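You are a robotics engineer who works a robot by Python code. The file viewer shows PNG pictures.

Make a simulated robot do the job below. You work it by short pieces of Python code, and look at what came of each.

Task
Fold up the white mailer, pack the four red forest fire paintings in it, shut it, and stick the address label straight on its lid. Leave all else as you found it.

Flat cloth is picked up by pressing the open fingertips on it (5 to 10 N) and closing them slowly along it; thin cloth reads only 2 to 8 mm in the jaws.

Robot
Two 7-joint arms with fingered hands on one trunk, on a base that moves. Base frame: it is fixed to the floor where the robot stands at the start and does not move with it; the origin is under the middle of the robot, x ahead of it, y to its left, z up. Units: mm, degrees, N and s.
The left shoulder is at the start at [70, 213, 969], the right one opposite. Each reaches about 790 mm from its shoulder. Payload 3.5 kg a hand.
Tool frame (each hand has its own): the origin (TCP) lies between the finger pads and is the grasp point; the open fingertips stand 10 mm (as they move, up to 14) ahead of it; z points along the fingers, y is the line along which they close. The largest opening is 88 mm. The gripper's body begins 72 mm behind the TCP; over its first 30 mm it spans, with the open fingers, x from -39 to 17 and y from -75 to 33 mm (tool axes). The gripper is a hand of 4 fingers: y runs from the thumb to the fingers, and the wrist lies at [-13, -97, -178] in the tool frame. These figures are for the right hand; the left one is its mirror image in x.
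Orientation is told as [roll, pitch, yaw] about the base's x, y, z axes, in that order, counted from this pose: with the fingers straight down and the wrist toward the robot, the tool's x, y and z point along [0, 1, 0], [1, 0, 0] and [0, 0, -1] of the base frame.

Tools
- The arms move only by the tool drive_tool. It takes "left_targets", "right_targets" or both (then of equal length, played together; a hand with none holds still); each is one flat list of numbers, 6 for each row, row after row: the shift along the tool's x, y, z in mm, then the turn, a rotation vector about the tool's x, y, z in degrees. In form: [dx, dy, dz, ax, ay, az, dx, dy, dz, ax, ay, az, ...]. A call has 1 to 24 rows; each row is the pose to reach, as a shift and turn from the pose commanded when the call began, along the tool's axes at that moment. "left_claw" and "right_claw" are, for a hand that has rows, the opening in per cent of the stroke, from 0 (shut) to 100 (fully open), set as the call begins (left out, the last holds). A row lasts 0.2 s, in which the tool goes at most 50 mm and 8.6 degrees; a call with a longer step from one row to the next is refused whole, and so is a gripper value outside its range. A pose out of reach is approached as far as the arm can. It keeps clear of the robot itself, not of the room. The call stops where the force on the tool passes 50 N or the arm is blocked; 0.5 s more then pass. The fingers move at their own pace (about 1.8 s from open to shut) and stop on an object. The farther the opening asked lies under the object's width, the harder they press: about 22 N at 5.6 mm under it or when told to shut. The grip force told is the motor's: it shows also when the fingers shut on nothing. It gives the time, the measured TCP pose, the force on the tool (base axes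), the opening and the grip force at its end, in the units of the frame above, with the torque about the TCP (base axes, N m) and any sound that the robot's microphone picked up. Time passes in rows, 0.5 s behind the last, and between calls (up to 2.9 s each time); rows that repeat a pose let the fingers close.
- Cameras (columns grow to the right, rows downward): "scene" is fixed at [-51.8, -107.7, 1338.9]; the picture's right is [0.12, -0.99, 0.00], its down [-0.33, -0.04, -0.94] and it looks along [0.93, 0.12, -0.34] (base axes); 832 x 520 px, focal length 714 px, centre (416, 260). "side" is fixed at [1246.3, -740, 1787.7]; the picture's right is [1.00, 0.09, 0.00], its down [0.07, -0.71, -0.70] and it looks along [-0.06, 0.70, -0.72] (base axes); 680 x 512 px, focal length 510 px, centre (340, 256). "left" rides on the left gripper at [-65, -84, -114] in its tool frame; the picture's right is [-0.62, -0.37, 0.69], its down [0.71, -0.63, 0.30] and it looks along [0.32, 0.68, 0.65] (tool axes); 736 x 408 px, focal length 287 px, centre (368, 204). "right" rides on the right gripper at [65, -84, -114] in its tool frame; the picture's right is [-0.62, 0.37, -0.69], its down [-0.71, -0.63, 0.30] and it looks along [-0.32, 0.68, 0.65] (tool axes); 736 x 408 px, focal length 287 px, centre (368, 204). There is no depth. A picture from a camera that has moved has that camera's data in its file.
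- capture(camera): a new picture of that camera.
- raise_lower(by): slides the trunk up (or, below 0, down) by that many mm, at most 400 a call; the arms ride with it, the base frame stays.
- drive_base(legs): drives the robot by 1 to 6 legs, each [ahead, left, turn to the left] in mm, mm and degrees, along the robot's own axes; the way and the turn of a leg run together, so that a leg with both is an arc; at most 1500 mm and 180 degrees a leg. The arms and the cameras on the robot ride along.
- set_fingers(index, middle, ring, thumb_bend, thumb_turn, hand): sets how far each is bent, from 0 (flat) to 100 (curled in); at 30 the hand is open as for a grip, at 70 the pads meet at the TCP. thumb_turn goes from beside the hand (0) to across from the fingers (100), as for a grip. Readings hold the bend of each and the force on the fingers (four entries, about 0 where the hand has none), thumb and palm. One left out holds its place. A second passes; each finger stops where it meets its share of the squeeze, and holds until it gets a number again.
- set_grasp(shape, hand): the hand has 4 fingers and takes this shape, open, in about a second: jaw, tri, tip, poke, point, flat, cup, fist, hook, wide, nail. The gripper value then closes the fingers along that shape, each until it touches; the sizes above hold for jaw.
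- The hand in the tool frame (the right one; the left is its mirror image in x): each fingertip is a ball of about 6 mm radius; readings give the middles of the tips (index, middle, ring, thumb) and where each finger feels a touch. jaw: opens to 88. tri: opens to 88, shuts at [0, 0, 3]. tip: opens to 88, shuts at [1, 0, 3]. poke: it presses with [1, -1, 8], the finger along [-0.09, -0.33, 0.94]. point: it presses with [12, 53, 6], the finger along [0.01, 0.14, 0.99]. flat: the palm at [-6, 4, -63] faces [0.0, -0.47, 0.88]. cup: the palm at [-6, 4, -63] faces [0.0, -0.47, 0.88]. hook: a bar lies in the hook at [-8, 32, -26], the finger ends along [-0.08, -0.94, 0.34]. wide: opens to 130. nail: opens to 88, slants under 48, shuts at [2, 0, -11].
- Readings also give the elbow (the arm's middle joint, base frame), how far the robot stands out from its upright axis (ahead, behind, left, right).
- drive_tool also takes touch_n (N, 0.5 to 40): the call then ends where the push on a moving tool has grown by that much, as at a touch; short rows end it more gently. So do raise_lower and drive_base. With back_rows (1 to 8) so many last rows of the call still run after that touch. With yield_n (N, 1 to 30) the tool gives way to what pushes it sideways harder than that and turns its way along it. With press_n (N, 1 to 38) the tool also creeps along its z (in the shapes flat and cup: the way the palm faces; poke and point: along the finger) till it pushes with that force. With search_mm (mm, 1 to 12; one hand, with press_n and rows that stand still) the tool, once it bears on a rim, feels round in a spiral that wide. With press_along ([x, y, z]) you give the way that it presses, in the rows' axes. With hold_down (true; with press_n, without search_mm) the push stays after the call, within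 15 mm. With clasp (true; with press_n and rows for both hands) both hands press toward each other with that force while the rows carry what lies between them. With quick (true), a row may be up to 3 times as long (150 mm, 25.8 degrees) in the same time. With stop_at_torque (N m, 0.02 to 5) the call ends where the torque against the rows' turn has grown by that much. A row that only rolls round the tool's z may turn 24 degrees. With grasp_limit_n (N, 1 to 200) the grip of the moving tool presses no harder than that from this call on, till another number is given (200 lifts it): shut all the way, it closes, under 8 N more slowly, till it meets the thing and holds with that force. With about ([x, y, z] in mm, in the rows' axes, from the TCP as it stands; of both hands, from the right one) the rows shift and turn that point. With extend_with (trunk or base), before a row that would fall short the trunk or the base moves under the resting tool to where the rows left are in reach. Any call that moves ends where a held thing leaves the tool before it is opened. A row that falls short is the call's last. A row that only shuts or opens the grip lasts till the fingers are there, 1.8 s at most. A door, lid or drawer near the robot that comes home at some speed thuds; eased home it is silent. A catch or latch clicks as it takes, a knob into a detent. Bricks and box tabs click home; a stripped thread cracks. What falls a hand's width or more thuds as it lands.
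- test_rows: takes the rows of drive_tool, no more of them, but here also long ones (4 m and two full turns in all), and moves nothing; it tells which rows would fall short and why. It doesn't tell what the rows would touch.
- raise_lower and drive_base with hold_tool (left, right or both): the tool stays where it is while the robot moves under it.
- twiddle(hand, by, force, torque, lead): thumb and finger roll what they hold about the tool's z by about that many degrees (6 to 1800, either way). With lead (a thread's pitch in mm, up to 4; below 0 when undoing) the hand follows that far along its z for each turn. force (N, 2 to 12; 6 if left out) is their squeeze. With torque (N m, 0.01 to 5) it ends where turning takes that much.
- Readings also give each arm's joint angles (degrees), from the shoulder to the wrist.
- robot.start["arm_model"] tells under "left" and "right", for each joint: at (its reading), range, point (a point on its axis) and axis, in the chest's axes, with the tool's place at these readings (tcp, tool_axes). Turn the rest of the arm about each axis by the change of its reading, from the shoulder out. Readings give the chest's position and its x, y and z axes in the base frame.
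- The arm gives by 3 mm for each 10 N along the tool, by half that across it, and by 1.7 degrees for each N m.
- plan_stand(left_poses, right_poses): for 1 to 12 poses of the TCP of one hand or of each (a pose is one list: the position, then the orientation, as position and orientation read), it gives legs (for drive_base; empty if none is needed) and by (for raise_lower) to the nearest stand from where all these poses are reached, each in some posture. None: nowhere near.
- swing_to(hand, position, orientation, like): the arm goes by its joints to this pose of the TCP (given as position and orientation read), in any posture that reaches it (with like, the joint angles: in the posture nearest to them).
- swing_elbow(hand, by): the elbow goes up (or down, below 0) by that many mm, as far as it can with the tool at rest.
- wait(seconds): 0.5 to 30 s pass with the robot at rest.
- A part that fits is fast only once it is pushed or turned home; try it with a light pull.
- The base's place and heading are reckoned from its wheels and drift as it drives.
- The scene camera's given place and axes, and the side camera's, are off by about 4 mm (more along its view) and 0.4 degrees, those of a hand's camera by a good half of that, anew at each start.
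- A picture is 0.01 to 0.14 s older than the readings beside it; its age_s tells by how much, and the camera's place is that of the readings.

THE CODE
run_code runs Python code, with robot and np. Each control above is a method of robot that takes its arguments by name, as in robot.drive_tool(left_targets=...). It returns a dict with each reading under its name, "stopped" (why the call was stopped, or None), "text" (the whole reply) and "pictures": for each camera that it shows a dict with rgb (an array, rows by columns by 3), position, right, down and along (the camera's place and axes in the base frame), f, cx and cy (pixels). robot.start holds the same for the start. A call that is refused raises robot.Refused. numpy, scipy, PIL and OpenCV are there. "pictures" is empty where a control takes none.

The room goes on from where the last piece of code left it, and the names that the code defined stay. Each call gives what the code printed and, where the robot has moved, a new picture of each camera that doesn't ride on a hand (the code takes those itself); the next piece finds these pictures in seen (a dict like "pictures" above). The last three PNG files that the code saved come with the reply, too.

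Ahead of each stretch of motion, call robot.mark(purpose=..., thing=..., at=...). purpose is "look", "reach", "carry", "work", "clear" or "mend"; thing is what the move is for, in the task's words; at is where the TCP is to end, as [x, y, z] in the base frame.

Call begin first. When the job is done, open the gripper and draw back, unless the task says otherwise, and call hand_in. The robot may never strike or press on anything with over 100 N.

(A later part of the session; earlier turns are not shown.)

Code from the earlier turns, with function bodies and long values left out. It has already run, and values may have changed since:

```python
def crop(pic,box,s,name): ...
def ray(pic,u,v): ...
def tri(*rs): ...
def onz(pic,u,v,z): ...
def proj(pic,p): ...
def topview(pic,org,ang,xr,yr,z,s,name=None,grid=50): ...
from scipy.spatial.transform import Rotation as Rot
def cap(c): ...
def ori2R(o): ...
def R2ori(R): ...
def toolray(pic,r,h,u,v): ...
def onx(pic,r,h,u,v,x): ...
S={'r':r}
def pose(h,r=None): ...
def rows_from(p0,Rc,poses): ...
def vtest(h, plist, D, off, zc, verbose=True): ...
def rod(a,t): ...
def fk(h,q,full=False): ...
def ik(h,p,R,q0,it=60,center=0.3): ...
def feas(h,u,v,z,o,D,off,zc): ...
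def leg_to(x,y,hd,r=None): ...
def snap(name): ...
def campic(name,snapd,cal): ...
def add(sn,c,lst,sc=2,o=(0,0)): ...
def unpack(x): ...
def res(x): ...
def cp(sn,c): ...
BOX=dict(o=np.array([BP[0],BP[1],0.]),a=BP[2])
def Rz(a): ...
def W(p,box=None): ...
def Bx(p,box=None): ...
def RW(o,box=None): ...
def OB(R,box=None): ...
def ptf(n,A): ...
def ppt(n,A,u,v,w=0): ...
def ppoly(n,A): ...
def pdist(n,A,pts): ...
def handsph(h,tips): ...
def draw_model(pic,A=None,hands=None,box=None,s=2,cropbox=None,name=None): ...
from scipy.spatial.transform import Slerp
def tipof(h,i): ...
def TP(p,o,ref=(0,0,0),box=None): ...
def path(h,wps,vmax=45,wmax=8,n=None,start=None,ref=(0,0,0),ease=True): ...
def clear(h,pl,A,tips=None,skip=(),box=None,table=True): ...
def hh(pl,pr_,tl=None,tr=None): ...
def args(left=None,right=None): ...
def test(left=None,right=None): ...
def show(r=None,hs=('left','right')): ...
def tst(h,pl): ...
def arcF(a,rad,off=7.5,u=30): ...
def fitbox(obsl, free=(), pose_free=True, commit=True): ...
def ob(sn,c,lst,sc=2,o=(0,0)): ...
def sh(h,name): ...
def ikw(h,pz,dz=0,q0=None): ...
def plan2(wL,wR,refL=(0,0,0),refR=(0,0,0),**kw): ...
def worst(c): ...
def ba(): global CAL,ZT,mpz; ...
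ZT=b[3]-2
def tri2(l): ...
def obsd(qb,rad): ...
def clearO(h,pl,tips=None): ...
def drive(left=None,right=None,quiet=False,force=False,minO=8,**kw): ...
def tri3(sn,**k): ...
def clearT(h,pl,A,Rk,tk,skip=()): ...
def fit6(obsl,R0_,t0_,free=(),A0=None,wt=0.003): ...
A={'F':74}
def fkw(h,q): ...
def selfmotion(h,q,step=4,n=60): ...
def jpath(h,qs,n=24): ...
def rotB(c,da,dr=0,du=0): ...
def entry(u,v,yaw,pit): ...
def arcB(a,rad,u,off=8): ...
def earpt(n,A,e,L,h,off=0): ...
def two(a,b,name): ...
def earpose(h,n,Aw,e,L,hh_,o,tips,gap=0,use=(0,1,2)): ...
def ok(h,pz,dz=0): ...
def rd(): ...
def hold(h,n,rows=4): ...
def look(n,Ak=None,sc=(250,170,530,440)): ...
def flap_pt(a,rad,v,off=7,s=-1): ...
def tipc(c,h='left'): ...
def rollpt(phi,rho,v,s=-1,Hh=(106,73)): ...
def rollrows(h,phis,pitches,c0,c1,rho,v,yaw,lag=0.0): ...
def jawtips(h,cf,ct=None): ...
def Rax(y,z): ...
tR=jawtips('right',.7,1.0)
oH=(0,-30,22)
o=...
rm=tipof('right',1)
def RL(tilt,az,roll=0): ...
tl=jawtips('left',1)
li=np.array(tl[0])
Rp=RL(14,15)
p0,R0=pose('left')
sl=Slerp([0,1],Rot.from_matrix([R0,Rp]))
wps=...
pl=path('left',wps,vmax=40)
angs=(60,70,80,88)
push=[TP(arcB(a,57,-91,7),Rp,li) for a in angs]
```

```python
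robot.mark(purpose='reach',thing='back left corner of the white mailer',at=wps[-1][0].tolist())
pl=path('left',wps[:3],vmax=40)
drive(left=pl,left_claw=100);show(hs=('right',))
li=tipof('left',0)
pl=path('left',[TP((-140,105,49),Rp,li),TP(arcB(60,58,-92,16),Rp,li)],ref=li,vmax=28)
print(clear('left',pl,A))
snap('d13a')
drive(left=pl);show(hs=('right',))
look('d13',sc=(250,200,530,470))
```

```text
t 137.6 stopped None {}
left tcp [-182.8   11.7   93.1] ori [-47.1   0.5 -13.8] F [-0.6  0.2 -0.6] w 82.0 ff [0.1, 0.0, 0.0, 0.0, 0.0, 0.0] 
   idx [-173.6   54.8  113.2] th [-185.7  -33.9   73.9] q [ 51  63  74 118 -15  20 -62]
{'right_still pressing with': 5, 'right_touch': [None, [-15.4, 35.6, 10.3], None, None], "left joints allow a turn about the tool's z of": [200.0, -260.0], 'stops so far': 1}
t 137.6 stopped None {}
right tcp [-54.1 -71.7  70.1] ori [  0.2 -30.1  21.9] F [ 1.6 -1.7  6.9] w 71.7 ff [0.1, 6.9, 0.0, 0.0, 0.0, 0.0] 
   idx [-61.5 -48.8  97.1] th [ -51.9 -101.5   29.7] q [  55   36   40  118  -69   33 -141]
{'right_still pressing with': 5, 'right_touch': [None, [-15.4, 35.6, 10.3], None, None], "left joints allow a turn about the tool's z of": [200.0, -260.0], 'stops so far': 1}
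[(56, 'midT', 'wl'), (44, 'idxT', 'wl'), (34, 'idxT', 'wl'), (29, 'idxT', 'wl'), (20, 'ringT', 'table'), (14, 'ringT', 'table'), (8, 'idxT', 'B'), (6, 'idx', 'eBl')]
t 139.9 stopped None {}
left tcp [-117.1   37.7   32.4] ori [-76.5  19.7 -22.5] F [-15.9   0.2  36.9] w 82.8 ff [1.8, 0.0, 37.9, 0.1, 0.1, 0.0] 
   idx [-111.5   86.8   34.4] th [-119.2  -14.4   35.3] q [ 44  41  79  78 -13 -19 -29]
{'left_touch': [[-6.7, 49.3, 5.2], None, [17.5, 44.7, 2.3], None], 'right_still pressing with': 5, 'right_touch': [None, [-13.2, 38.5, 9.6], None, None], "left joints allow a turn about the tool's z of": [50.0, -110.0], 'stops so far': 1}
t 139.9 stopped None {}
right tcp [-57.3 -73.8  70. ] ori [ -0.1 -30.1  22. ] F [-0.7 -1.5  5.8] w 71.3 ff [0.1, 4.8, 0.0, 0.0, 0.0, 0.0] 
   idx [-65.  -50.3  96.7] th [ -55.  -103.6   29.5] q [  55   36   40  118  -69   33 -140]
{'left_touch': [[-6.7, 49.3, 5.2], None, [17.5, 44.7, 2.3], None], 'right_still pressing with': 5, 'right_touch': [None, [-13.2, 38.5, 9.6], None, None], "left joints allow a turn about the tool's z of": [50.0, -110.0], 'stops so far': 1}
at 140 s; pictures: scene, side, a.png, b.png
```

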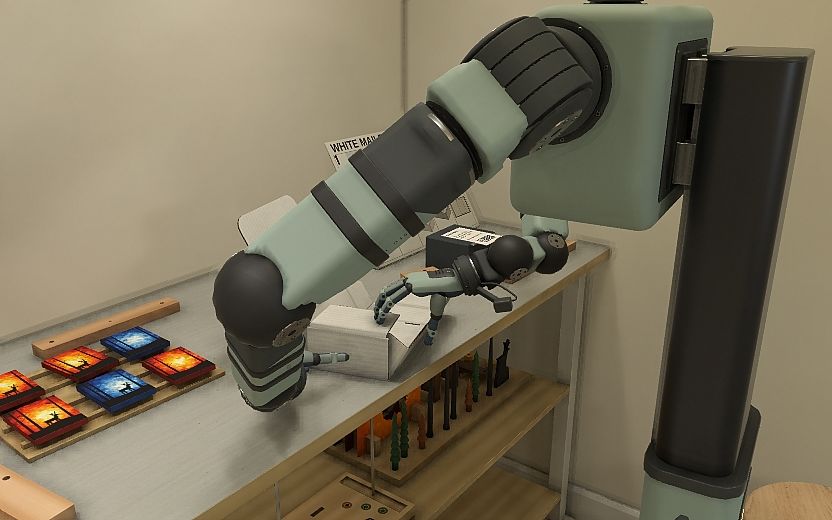

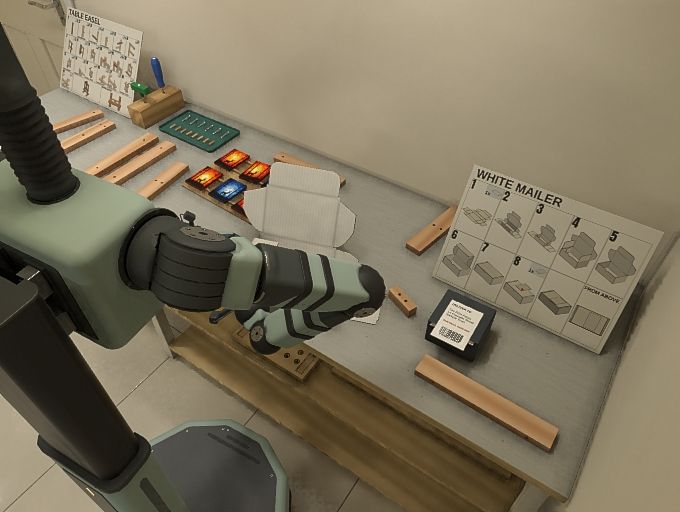

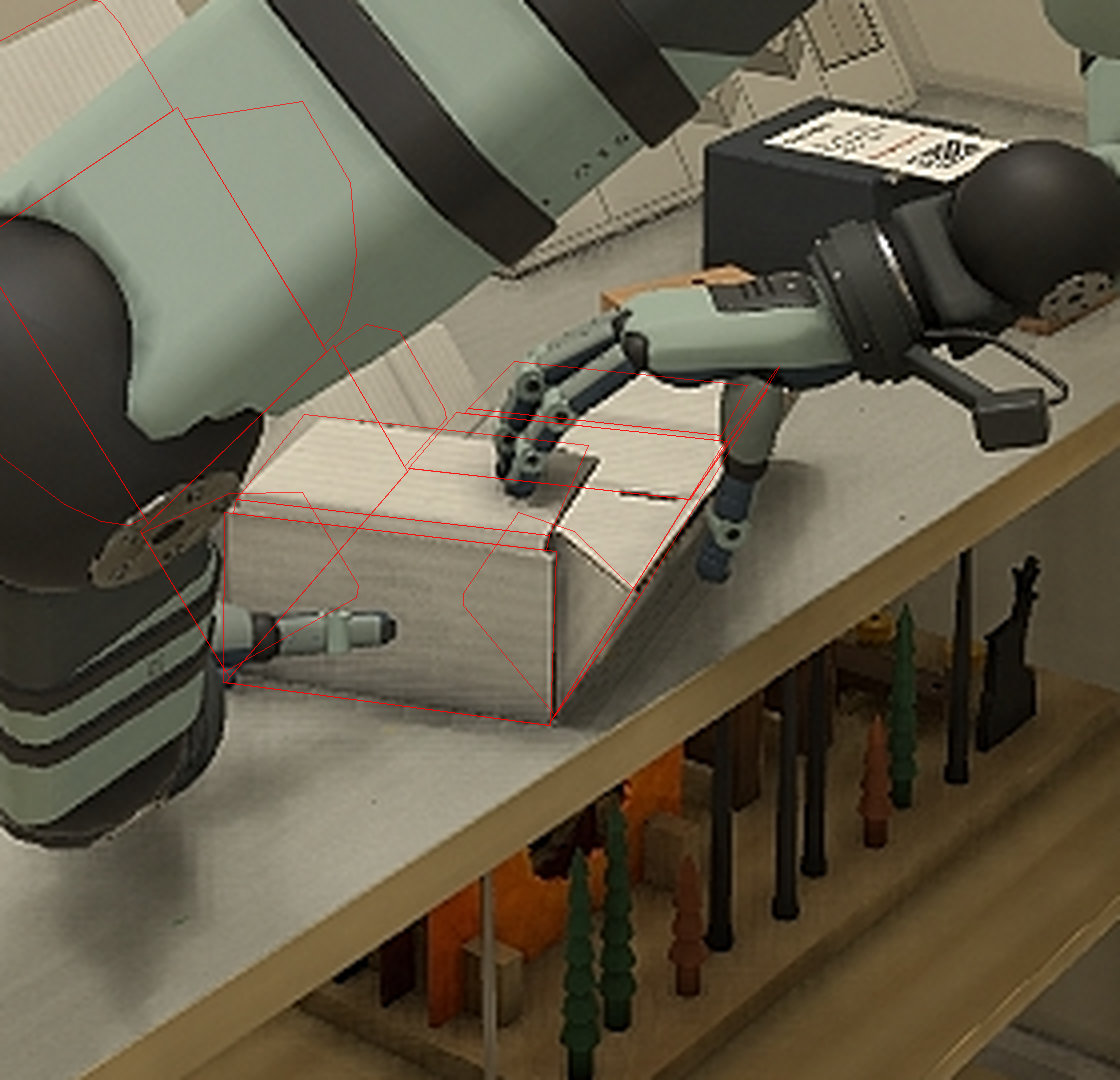

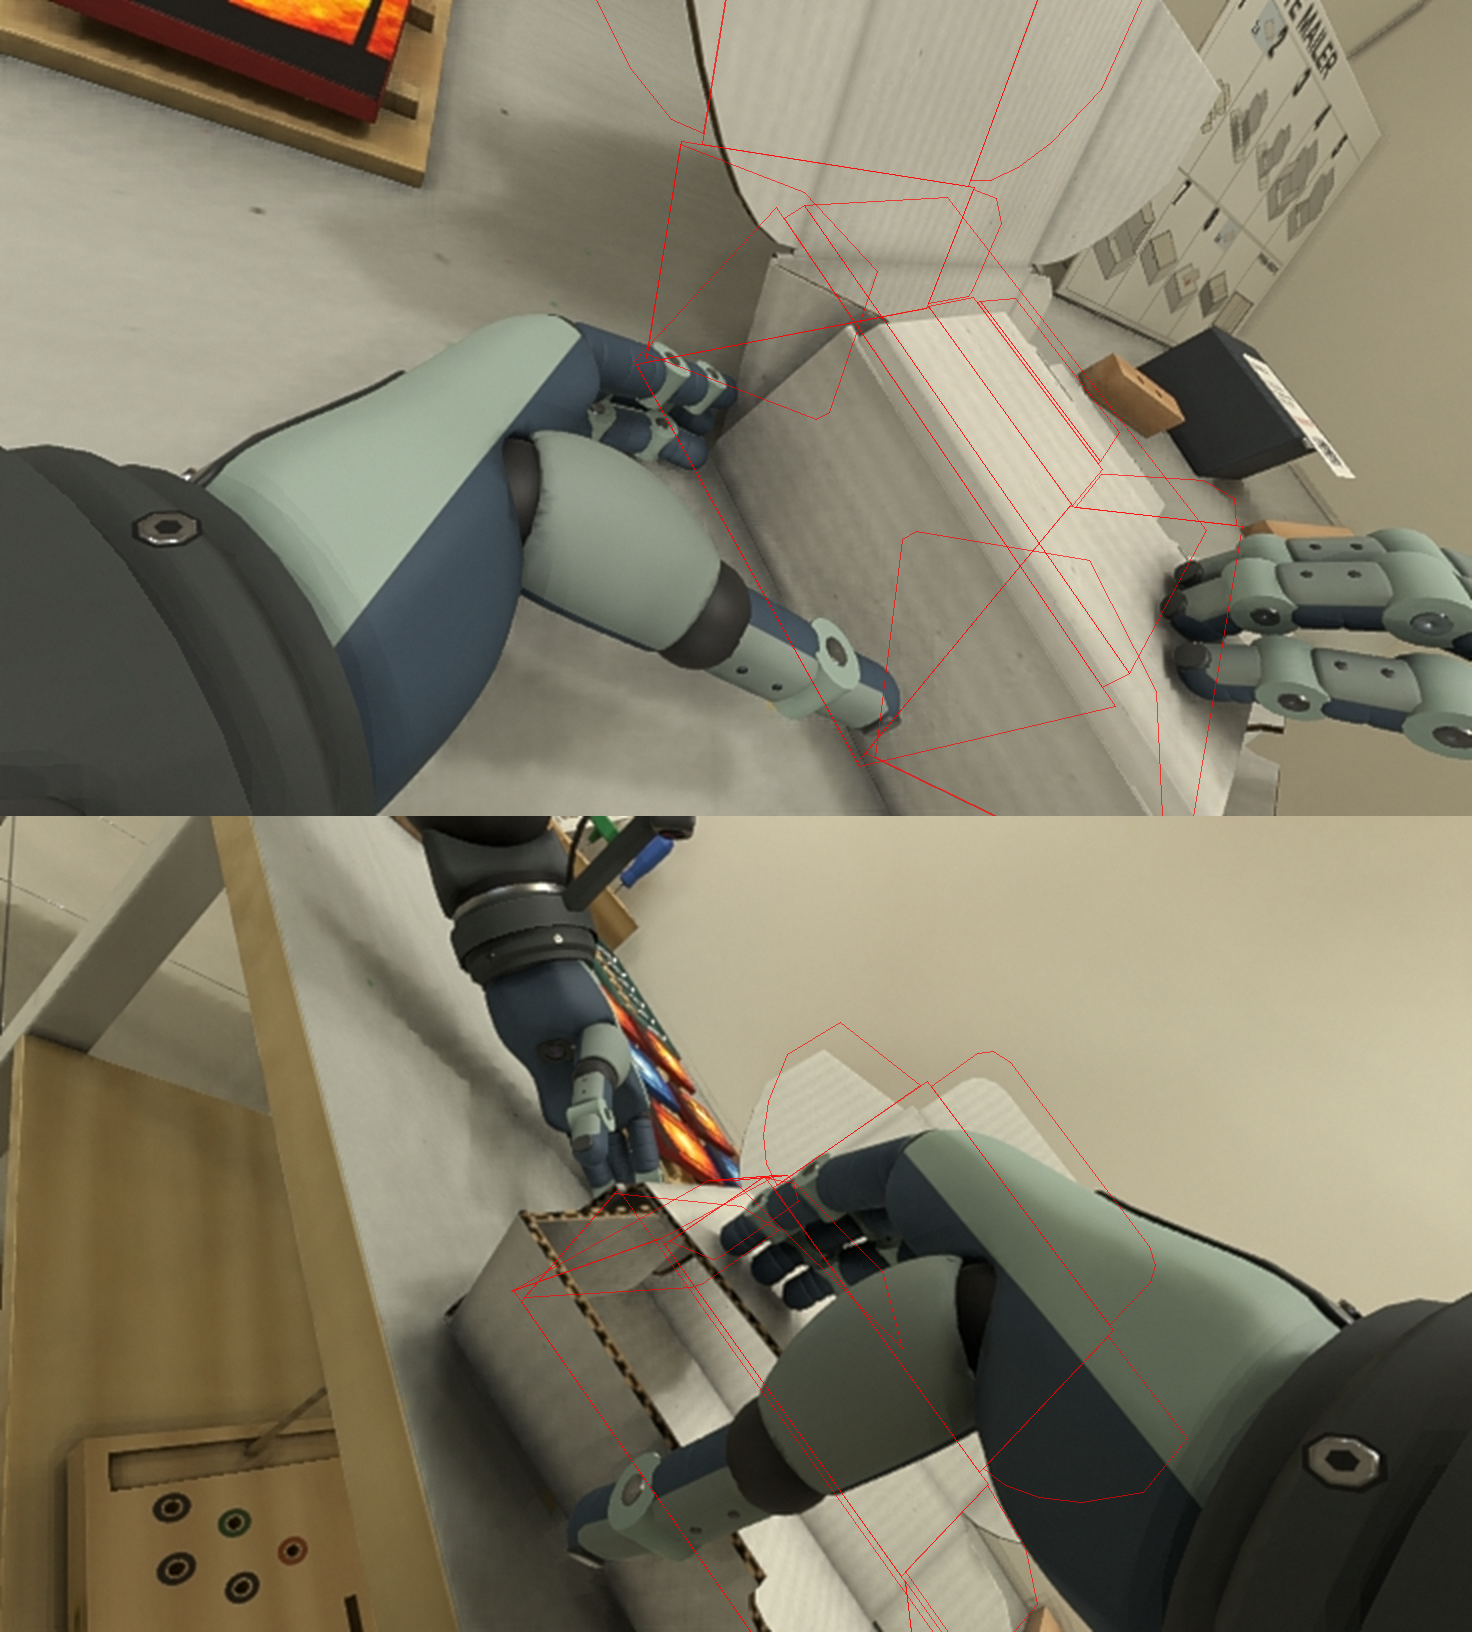

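```python
R0=np.array([[0,1,0],[1,0,0],[0,0,-1.]]).T
import types
used=set()
def names(c):
    s=set(c.co_names)
    for k in c.co_consts:
        if isinstance(k,types.CodeType): s|=names(k)
    return s
for n,f in list(globals().items()):
    if isinstance(f,types.FunctionType) and f.__globals__ is globals():
        for g in names(f.__code__):
            if g in globals() and not isinstance(globals()[g],(types.FunctionType,types.ModuleType,type)): used.add((g,n))
from collections import defaultdict
dd=defaultdict(list)
for g,n in used: dd[g].append(n)
print(dict(dd))
show()
look('d13',sc=(250,200,530,470))
```

```text
{'BOX0': ['clearO', 'fitbox', 'clear'], 'S': ['hold', 'pose', 'clearT', 'vtest', 'leg_to', 'snap', 'clearO', 'ok', 'fkw', 'show', 'drive', 'clear', 'hh', 'ikw', 'tipof'], 'cams': ['res', 'unpack'], 'robot': ['hold', 'cap', 'vtest', 'rd', 'test', 'tst', 'show', 'drive'], 'NOM': ['ba', 'campic', 'res', 'f'], 'PN': ['ptf', 'ppoly', 'clear', 'clearT', 'pdist', 'draw_model'], 'BOX': ['RW', 'show', 'Rax', 'Bx', 'W', 'earpose', 'OB', 'fitbox'], 'T': ['rows_from', 'ik', 'clear', 'hh', 'ikw', 'hold', 'campic', 'clearT', 'selfmotion', 'path', 'toolray', 'W', 'clearO', 'earpose', 'f', 'OB', 'fk', 'draw_model', 'fkw', 'R2ori'], 'A': ['fitbox', 'fit6', 'look'], 'R0': ['ori2R', 'R2ori'], '_PT': ['fk'], 'OBS': ['obsd'], 'H': ['res', 'cp', 'ba', 'snap'], 'ZT': ['W', 'ba', 'Bx'], 'SHP': ['sh'], 'LIM': ['ik', 'selfmotion'], 'AM': ['fk'], 'obs': ['res', 'add'], 'sol': ['ba'], '_AX': ['fk'], 'CAL': ['cp', 'ba'], 'fm': ['entry'], 'tipobs': ['res'], 'x': ['ba', 'fitbox', 'fit6'], 'EXTRA': ['ba'], 's': ['m'], 'SC': ['tri3']}
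t 139.9 stopped None {}
left tcp [-117.1   37.7   32.4] ori [-76.5  19.7 -22.5] F [-15.9   0.2  36.9] w 82.8 ff [1.8, 0.0, 37.9, 0.1, 0.1, 0.0] 
   idx [-96.2  81.   20.6] th [-135.2   -8.    49.8] q [ 44  41  79  78 -13 -19 -29]
right tcp [-57.3 -73.8  70. ] ori [ -0.1 -30.1  22. ] F [-0.7 -1.5  5.8] w 71.3 ff [0.1, 4.8, 0.0, 0.0, 0.0, 0.0] 
   idx [-74.2 -45.3  85.2] th [ -41.6 -113.5   43.4] q [  55   36   40  118  -69   33 -140]
{'left_touch': [[-6.7, 49.3, 5.2], None, [17.5, 44.7, 2.3], None], 'right_still pressing with': 5, 'right_touch': [None, [-13.2, 38.5, 9.6], None, None], "left joints allow a turn about the tool's z of": [50.0, -110.0], 'stops so far': 1}
at 141 s; pictures: a.png, b.png
```

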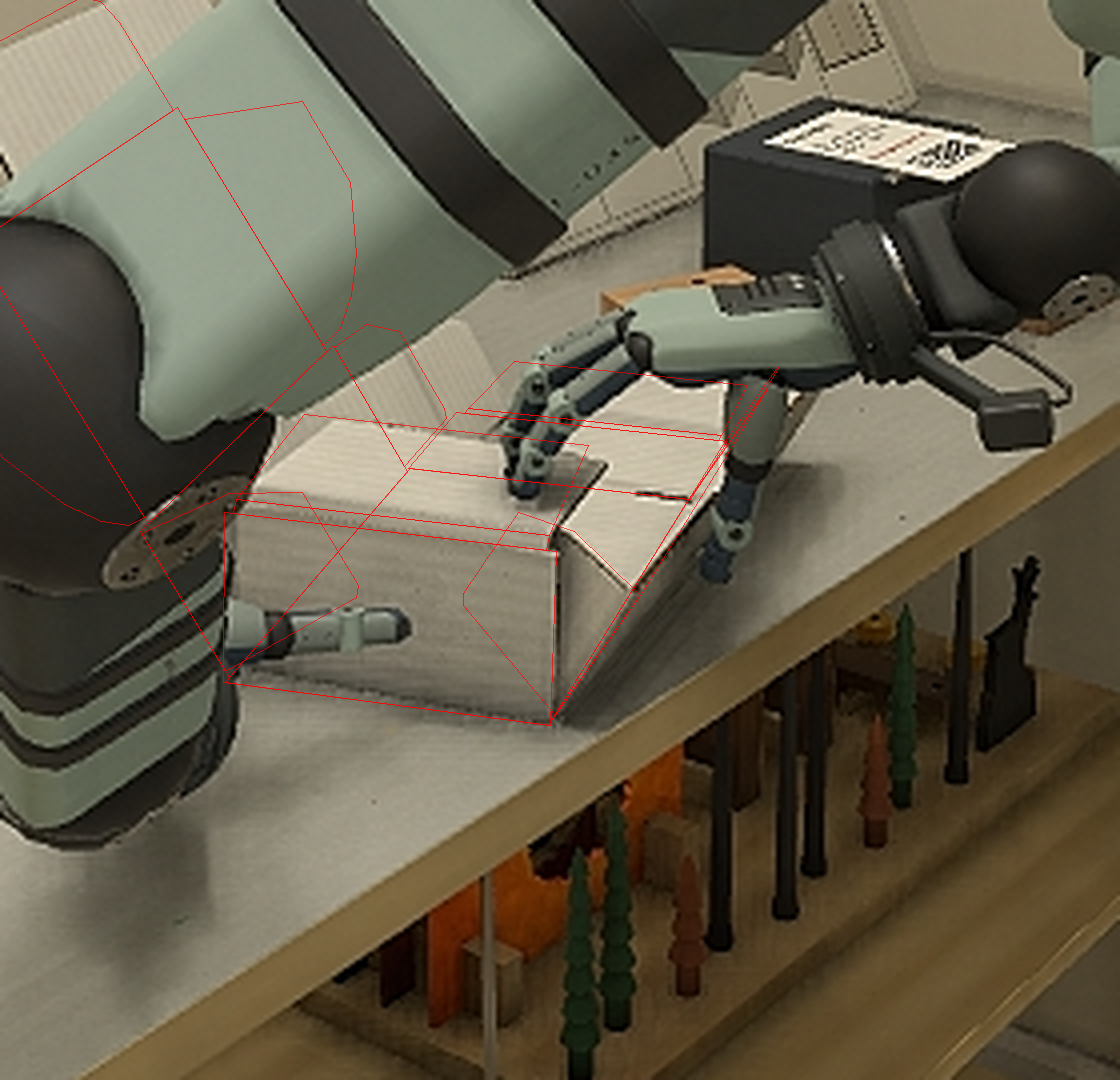

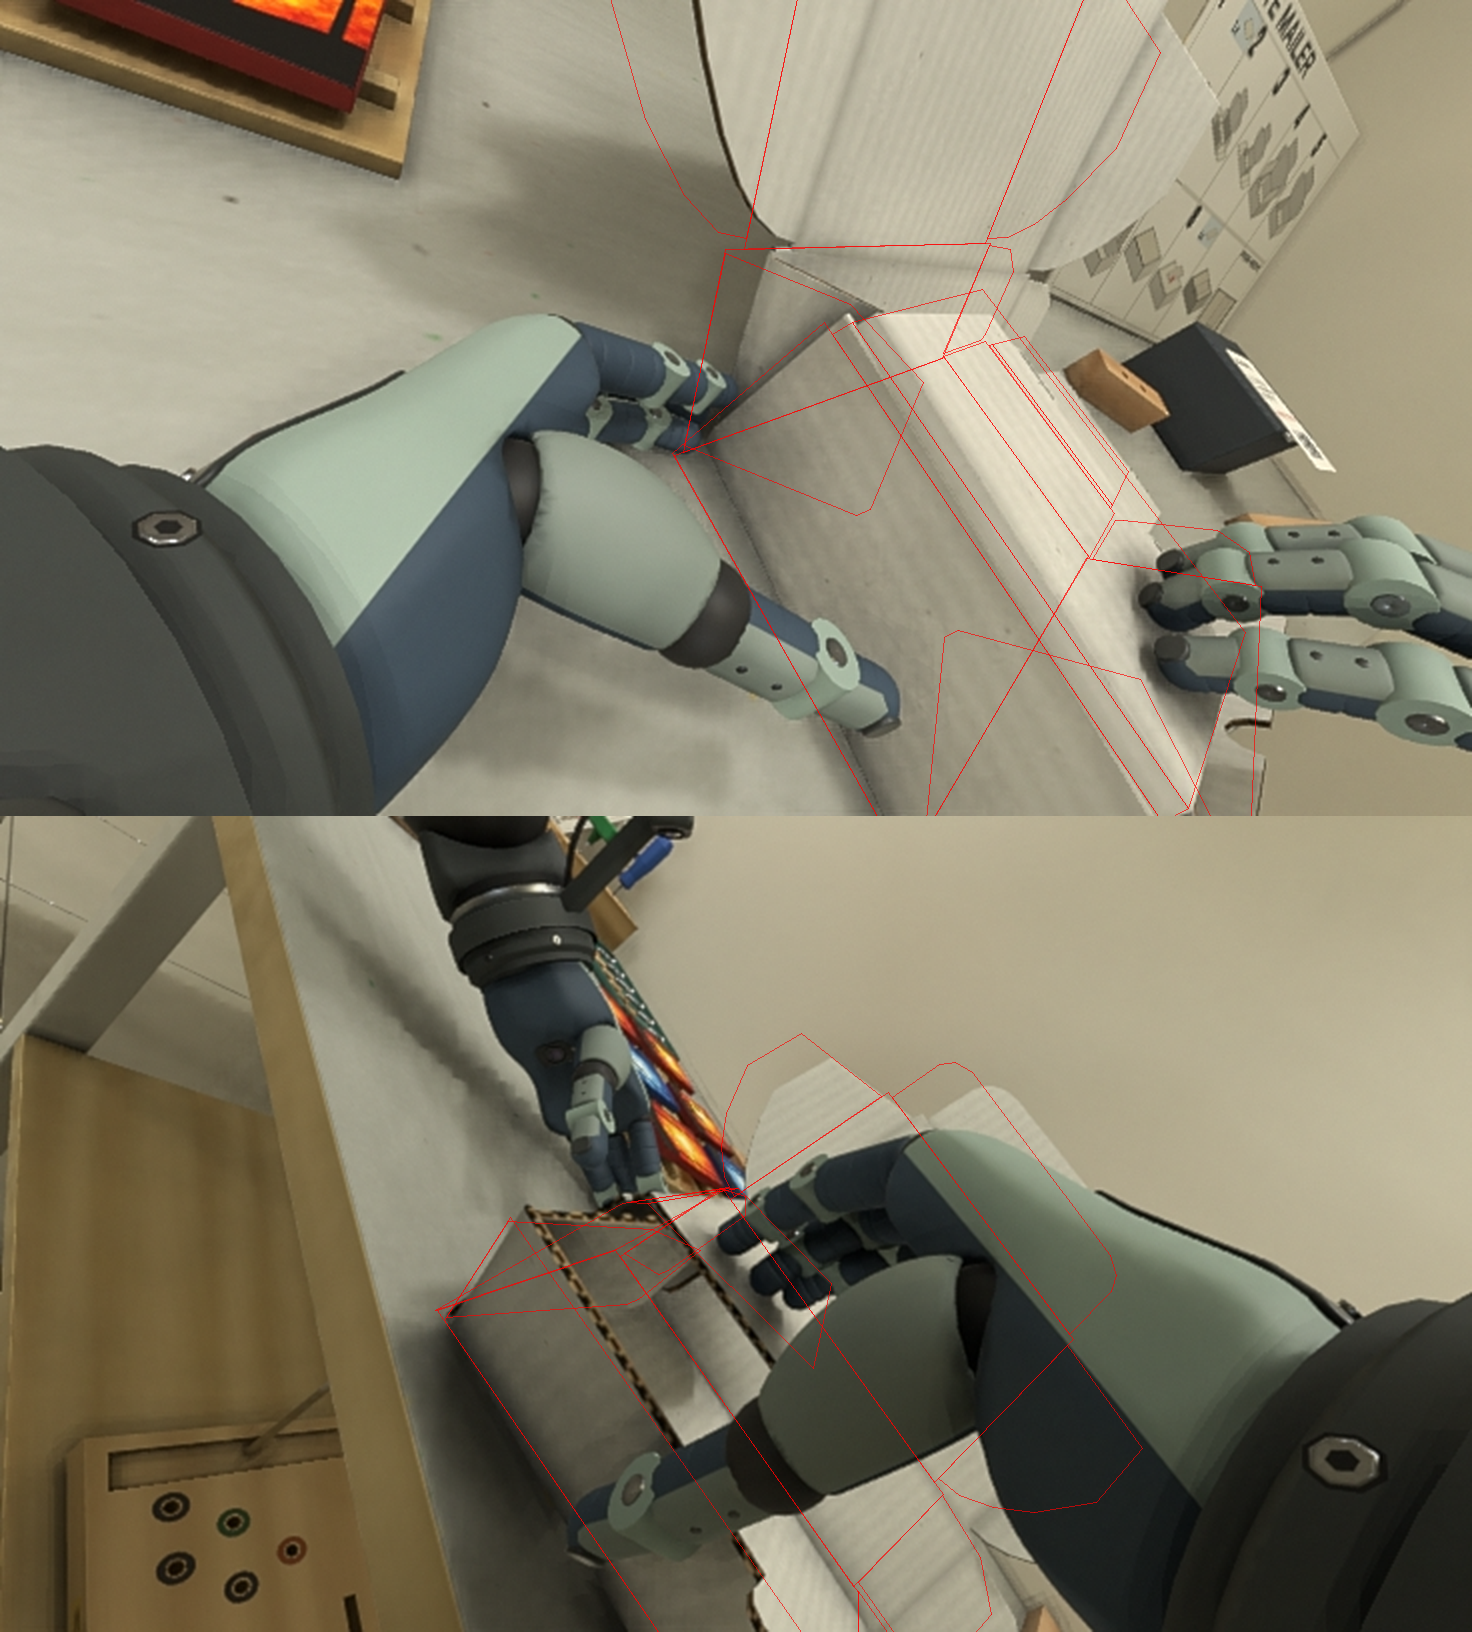

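```python
def ori2R(o,_R=np.array([[0,1,0],[1,0,0],[0,0,-1.]])): return Rot.from_euler('xyz',o,degrees=True).as_matrix()@_R
def R2ori(R,_R=np.array([[0,1,0],[1,0,0],[0,0,-1.]])): return Rot.from_matrix(R@_R.T).as_euler('xyz',degrees=True)
def shift(h,ds):
    p_,R_=pose(h);return [(p_+Rz(BOX['a'])@np.array(d_,float),R_) for d_ in ds]
pl=shift('left',[(-9,6,12),(-22,15,24),(-36,24,34)])
robot.mark(purpose='mend',thing='lift the left hand off the table',at=pl[-1][0].tolist())
drive(left=pl);show(hs=('right',))
look('d14',sc=(250,200,530,470))
```

```text
t 142.5 stopped None {}
left tcp [-142.6   52.6   56.9] ori [-77.3  21.4 -25. ] F [ 4.9 -2.  13.3] w 82.5 ff [0.0, 0.0, 13.1, 0.0, 0.0, 0.0] 
   idx [-120.1   94.7   44.3] th [-162.5    8.2   75.7] q [ 49  46  78  81  -9 -24 -26]
{'left_touch': [None, None, [37.3, 71.5, -3.2], None], 'right_still pressing with': 5, 'right_touch': [None, [-13.8, 36.5, 10.7], None, None], "left joints allow a turn about the tool's z of": [60.0, -120.0], 'stops so far': 1}
t 142.5 stopped None {}
right tcp [-52.7 -73.5  69.2] ori [  0.1 -30.3  21.9] F [-0.9 -3.6  7. ] w 69.8 ff [0.1, 6.9, 0.0, 0.0, 0.0, 0.0] 
   idx [-67.8 -46.7  84. ] th [ -37.1 -113.1   42.5] q [  55   36   40  118  -69   33 -140]
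{'left_touch': [None, None, [37.3, 71.5, -3.2], None], 'right_still pressing with': 5, 'right_touch': [None, [-13.8, 36.5, 10.7], None, None], "left joints allow a turn about the tool's z of": [60.0, -120.0], 'stops so far': 1}
at 143 s; pictures: scene, side, a.png, b.png
```

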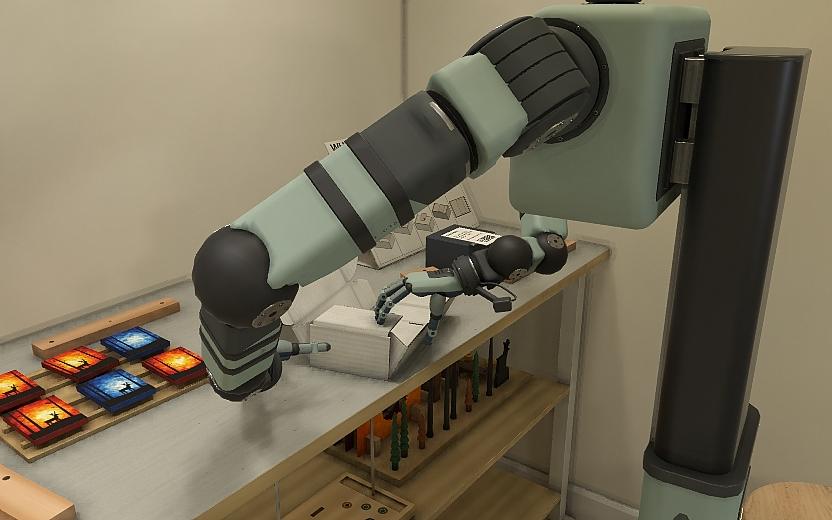

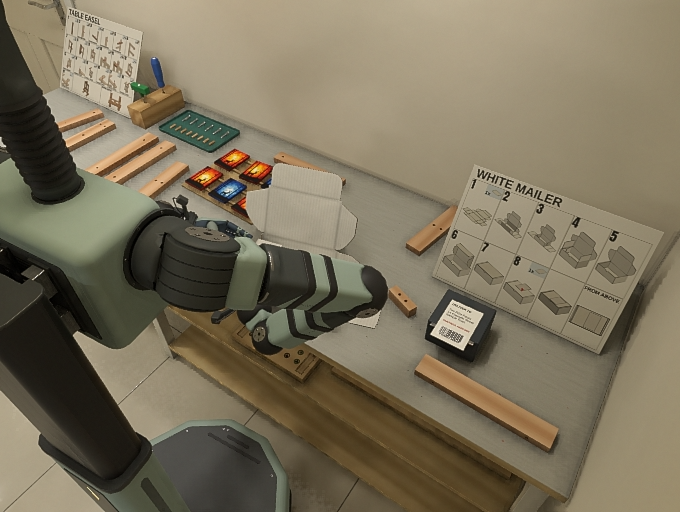

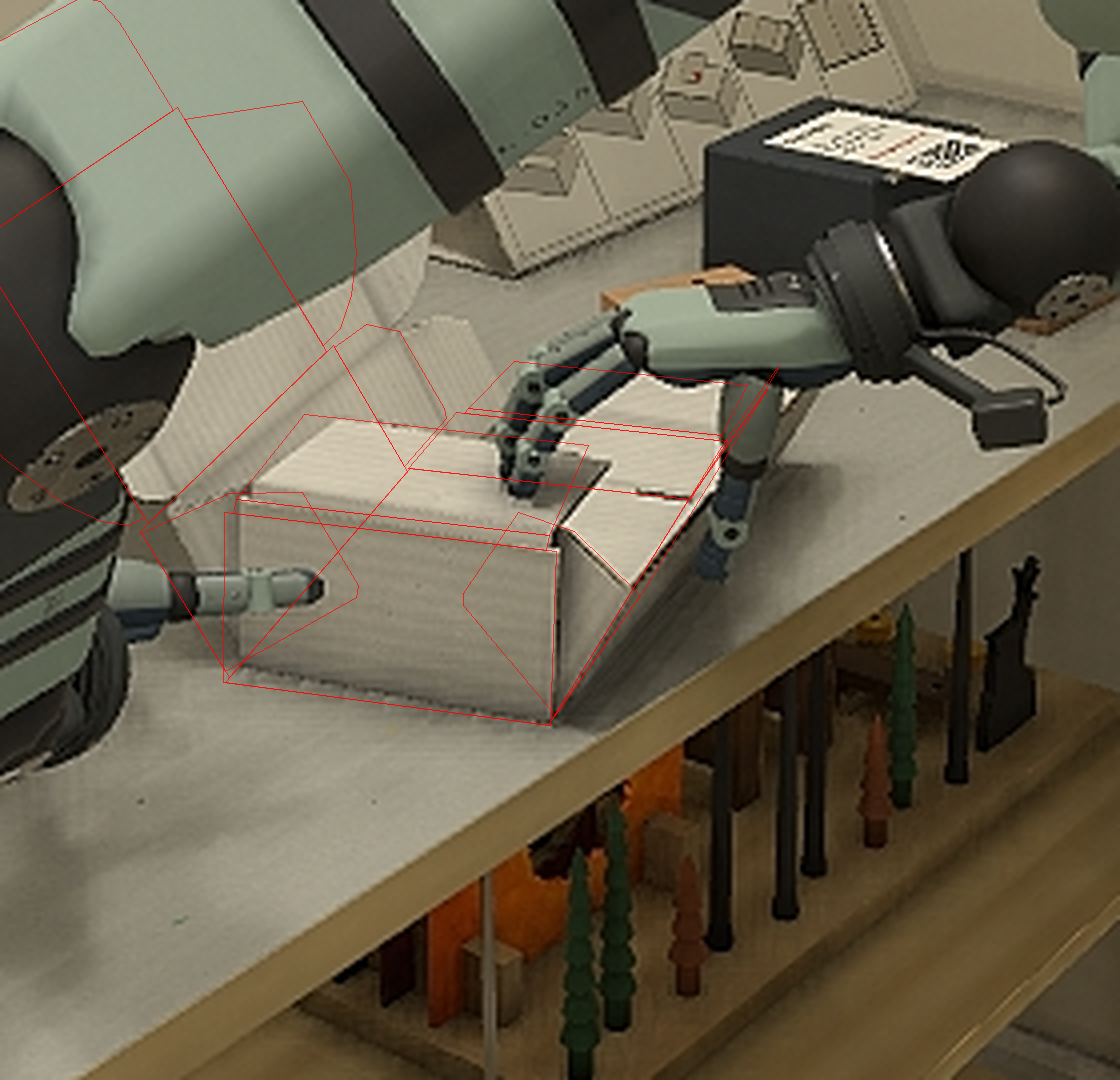

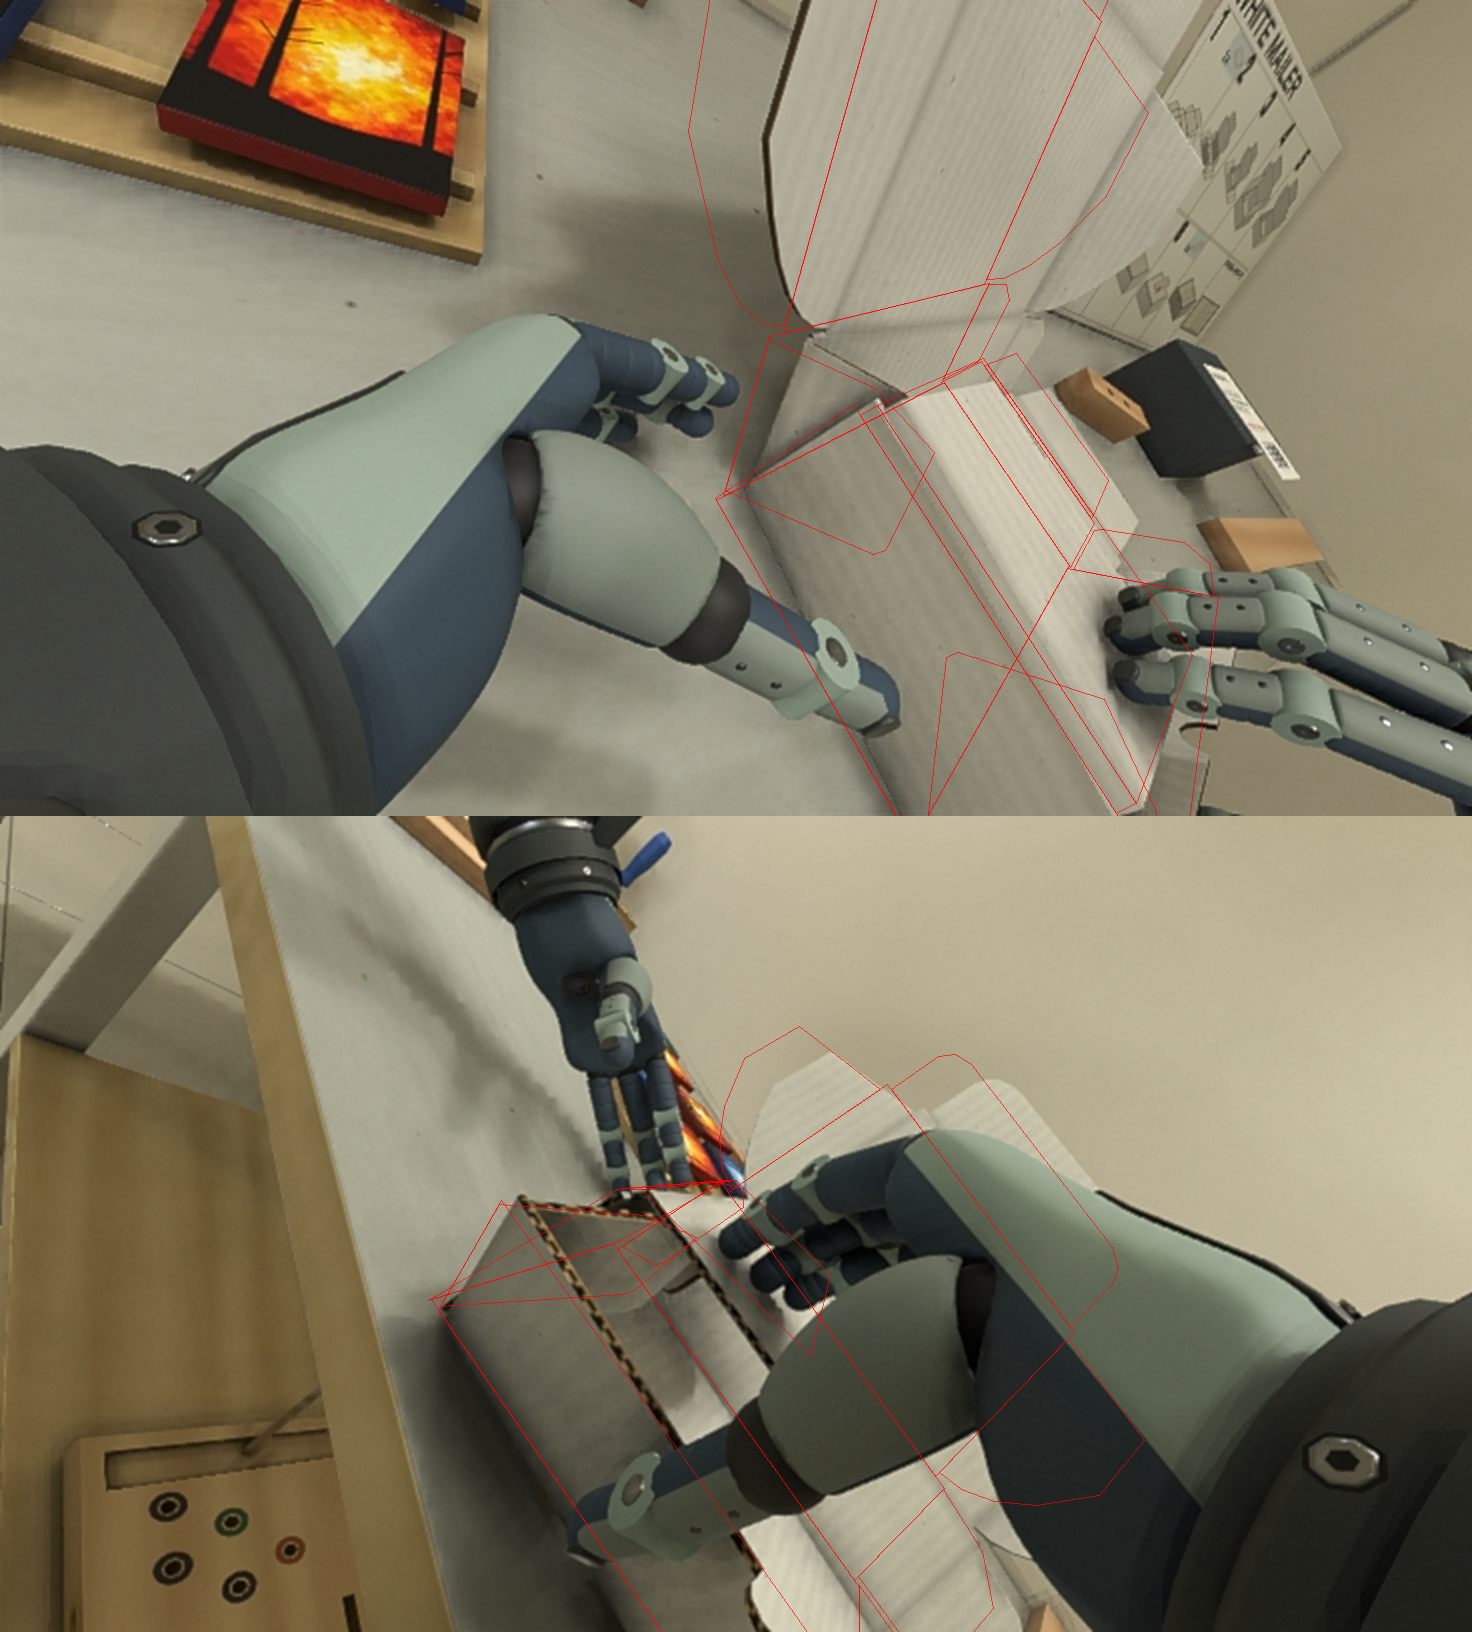

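```python
print(S['r']['left_fingertips'],S['r']['left_bend'])
A.update(ol=96,tl=30,il=52,F=60,B=62,eFl=112,eBl=110)
o=ob('d14','left',[('ol',-179,68,877,400),('il',-250.5,61,997,381),('ol',-109,68,748,491),('B',-105,136,808,336),('lid',97,136,1032,312),('wl',-158,194,766,138),('wr',158,194,1200,165)],2)
o+=ob('d14','right',[('F',-105,-137,523,382),('ol',-109,-68,440,493),('wl',-158,238,832,236),('eFl',-165,-70,640,490)],2)
o+=ob('d14','scene',[('ol',-179,-68,557,547),('ol',-179,68,240,497),('il',-250.5,-61,609,463),('F',-105,-137,630,586),('ol',-109,-68,557,718),('ol',-109,68,240,668),('B',-105,136,168,511),('eFr',168,-118,806,392)],4,(250,200))
fitbox(o,free=('ol','il','eFl','F','B','lid'))
print(ppoly('il',A).round(1).tolist());show()
draw_model(cp('d14','scene'),A,s=4,cropbox=(250,200,530,470),name='a.png')
two(draw_model(cp('d14','left'),A,s=2),draw_model(cp('d14','right'),A,s=2),'b.png')
```

```text
[[-6.1, 49.0, 1.3], [8.7, 49.2, 2.1], [32.5, 66.9, -6.8], [0.0, -52.2, 0.8]] [30.0, 30.0, 15.0, 26.0, 97.0]
box in BOX0 [-45.7   2.9   0. ] 12.29 {'ol': np.float64(94.4), 'il': np.float64(51.4), 'eFl': np.float64(111.2), 'F': np.float64(61.6), 'B': np.float64(61.9), 'lid': np.float64(-0.6)} res [  0.3  -0.9  -1.9  -1.8  -0.9  -3.1   2.5   0.1  -5.7  -0.3   0.3  -0.4 -26.   36.1  -0.3  -0.6  -1.3   2.6  -2.3  -0.1  -6.8   0.2   0.5   0.9
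   0.2   0.4  -0.7  -0.8   1.   -0.5  -0.4   0.5   0.6  -1.4   0.8  -0.5   4.4  -5.4]
[[-100.3, -64.0, 75.7], [-34.9, -61.0, 80.6], [-34.9, 61.0, 80.6], [-100.3, 64.0, 75.7]]
t 142.5 stopped None {}
left tcp [-157.8   48.8   56.9] ori [-77.3  21.4 -19.7] F [ 5.  -1.6 13.3] w 82.5 ff [0.0, 0.0, 13.1, 0.0, 0.0, 0.0] 
   idx [-139.3   92.8   44.3] th [-173.4    2.7   75.7] q [ 49  46  78  81  -9 -24 -26]
right tcp [-56.5 -68.4  69.2] ori [  0.1 -30.3  27.2] F [-0.5 -3.7  7. ] w 69.8 ff [0.1, 6.9, 0.0, 0.0, 0.0, 0.0] 
   idx [-74.1 -43.2  84. ] th [ -37.3 -106.3   42.5] q [  55   36   40  118  -69   33 -140]
{'left_touch': [None, None, [37.3, 71.5, -3.2], None], 'right_still pressing with': 5, 'right_touch': [None, [-13.8, 36.5, 10.7], None, None], "left joints allow a turn about the tool's z of": [60.0, -120.0], 'stops so far': 1}
at 143 s; pictures: a.png, b.png
```

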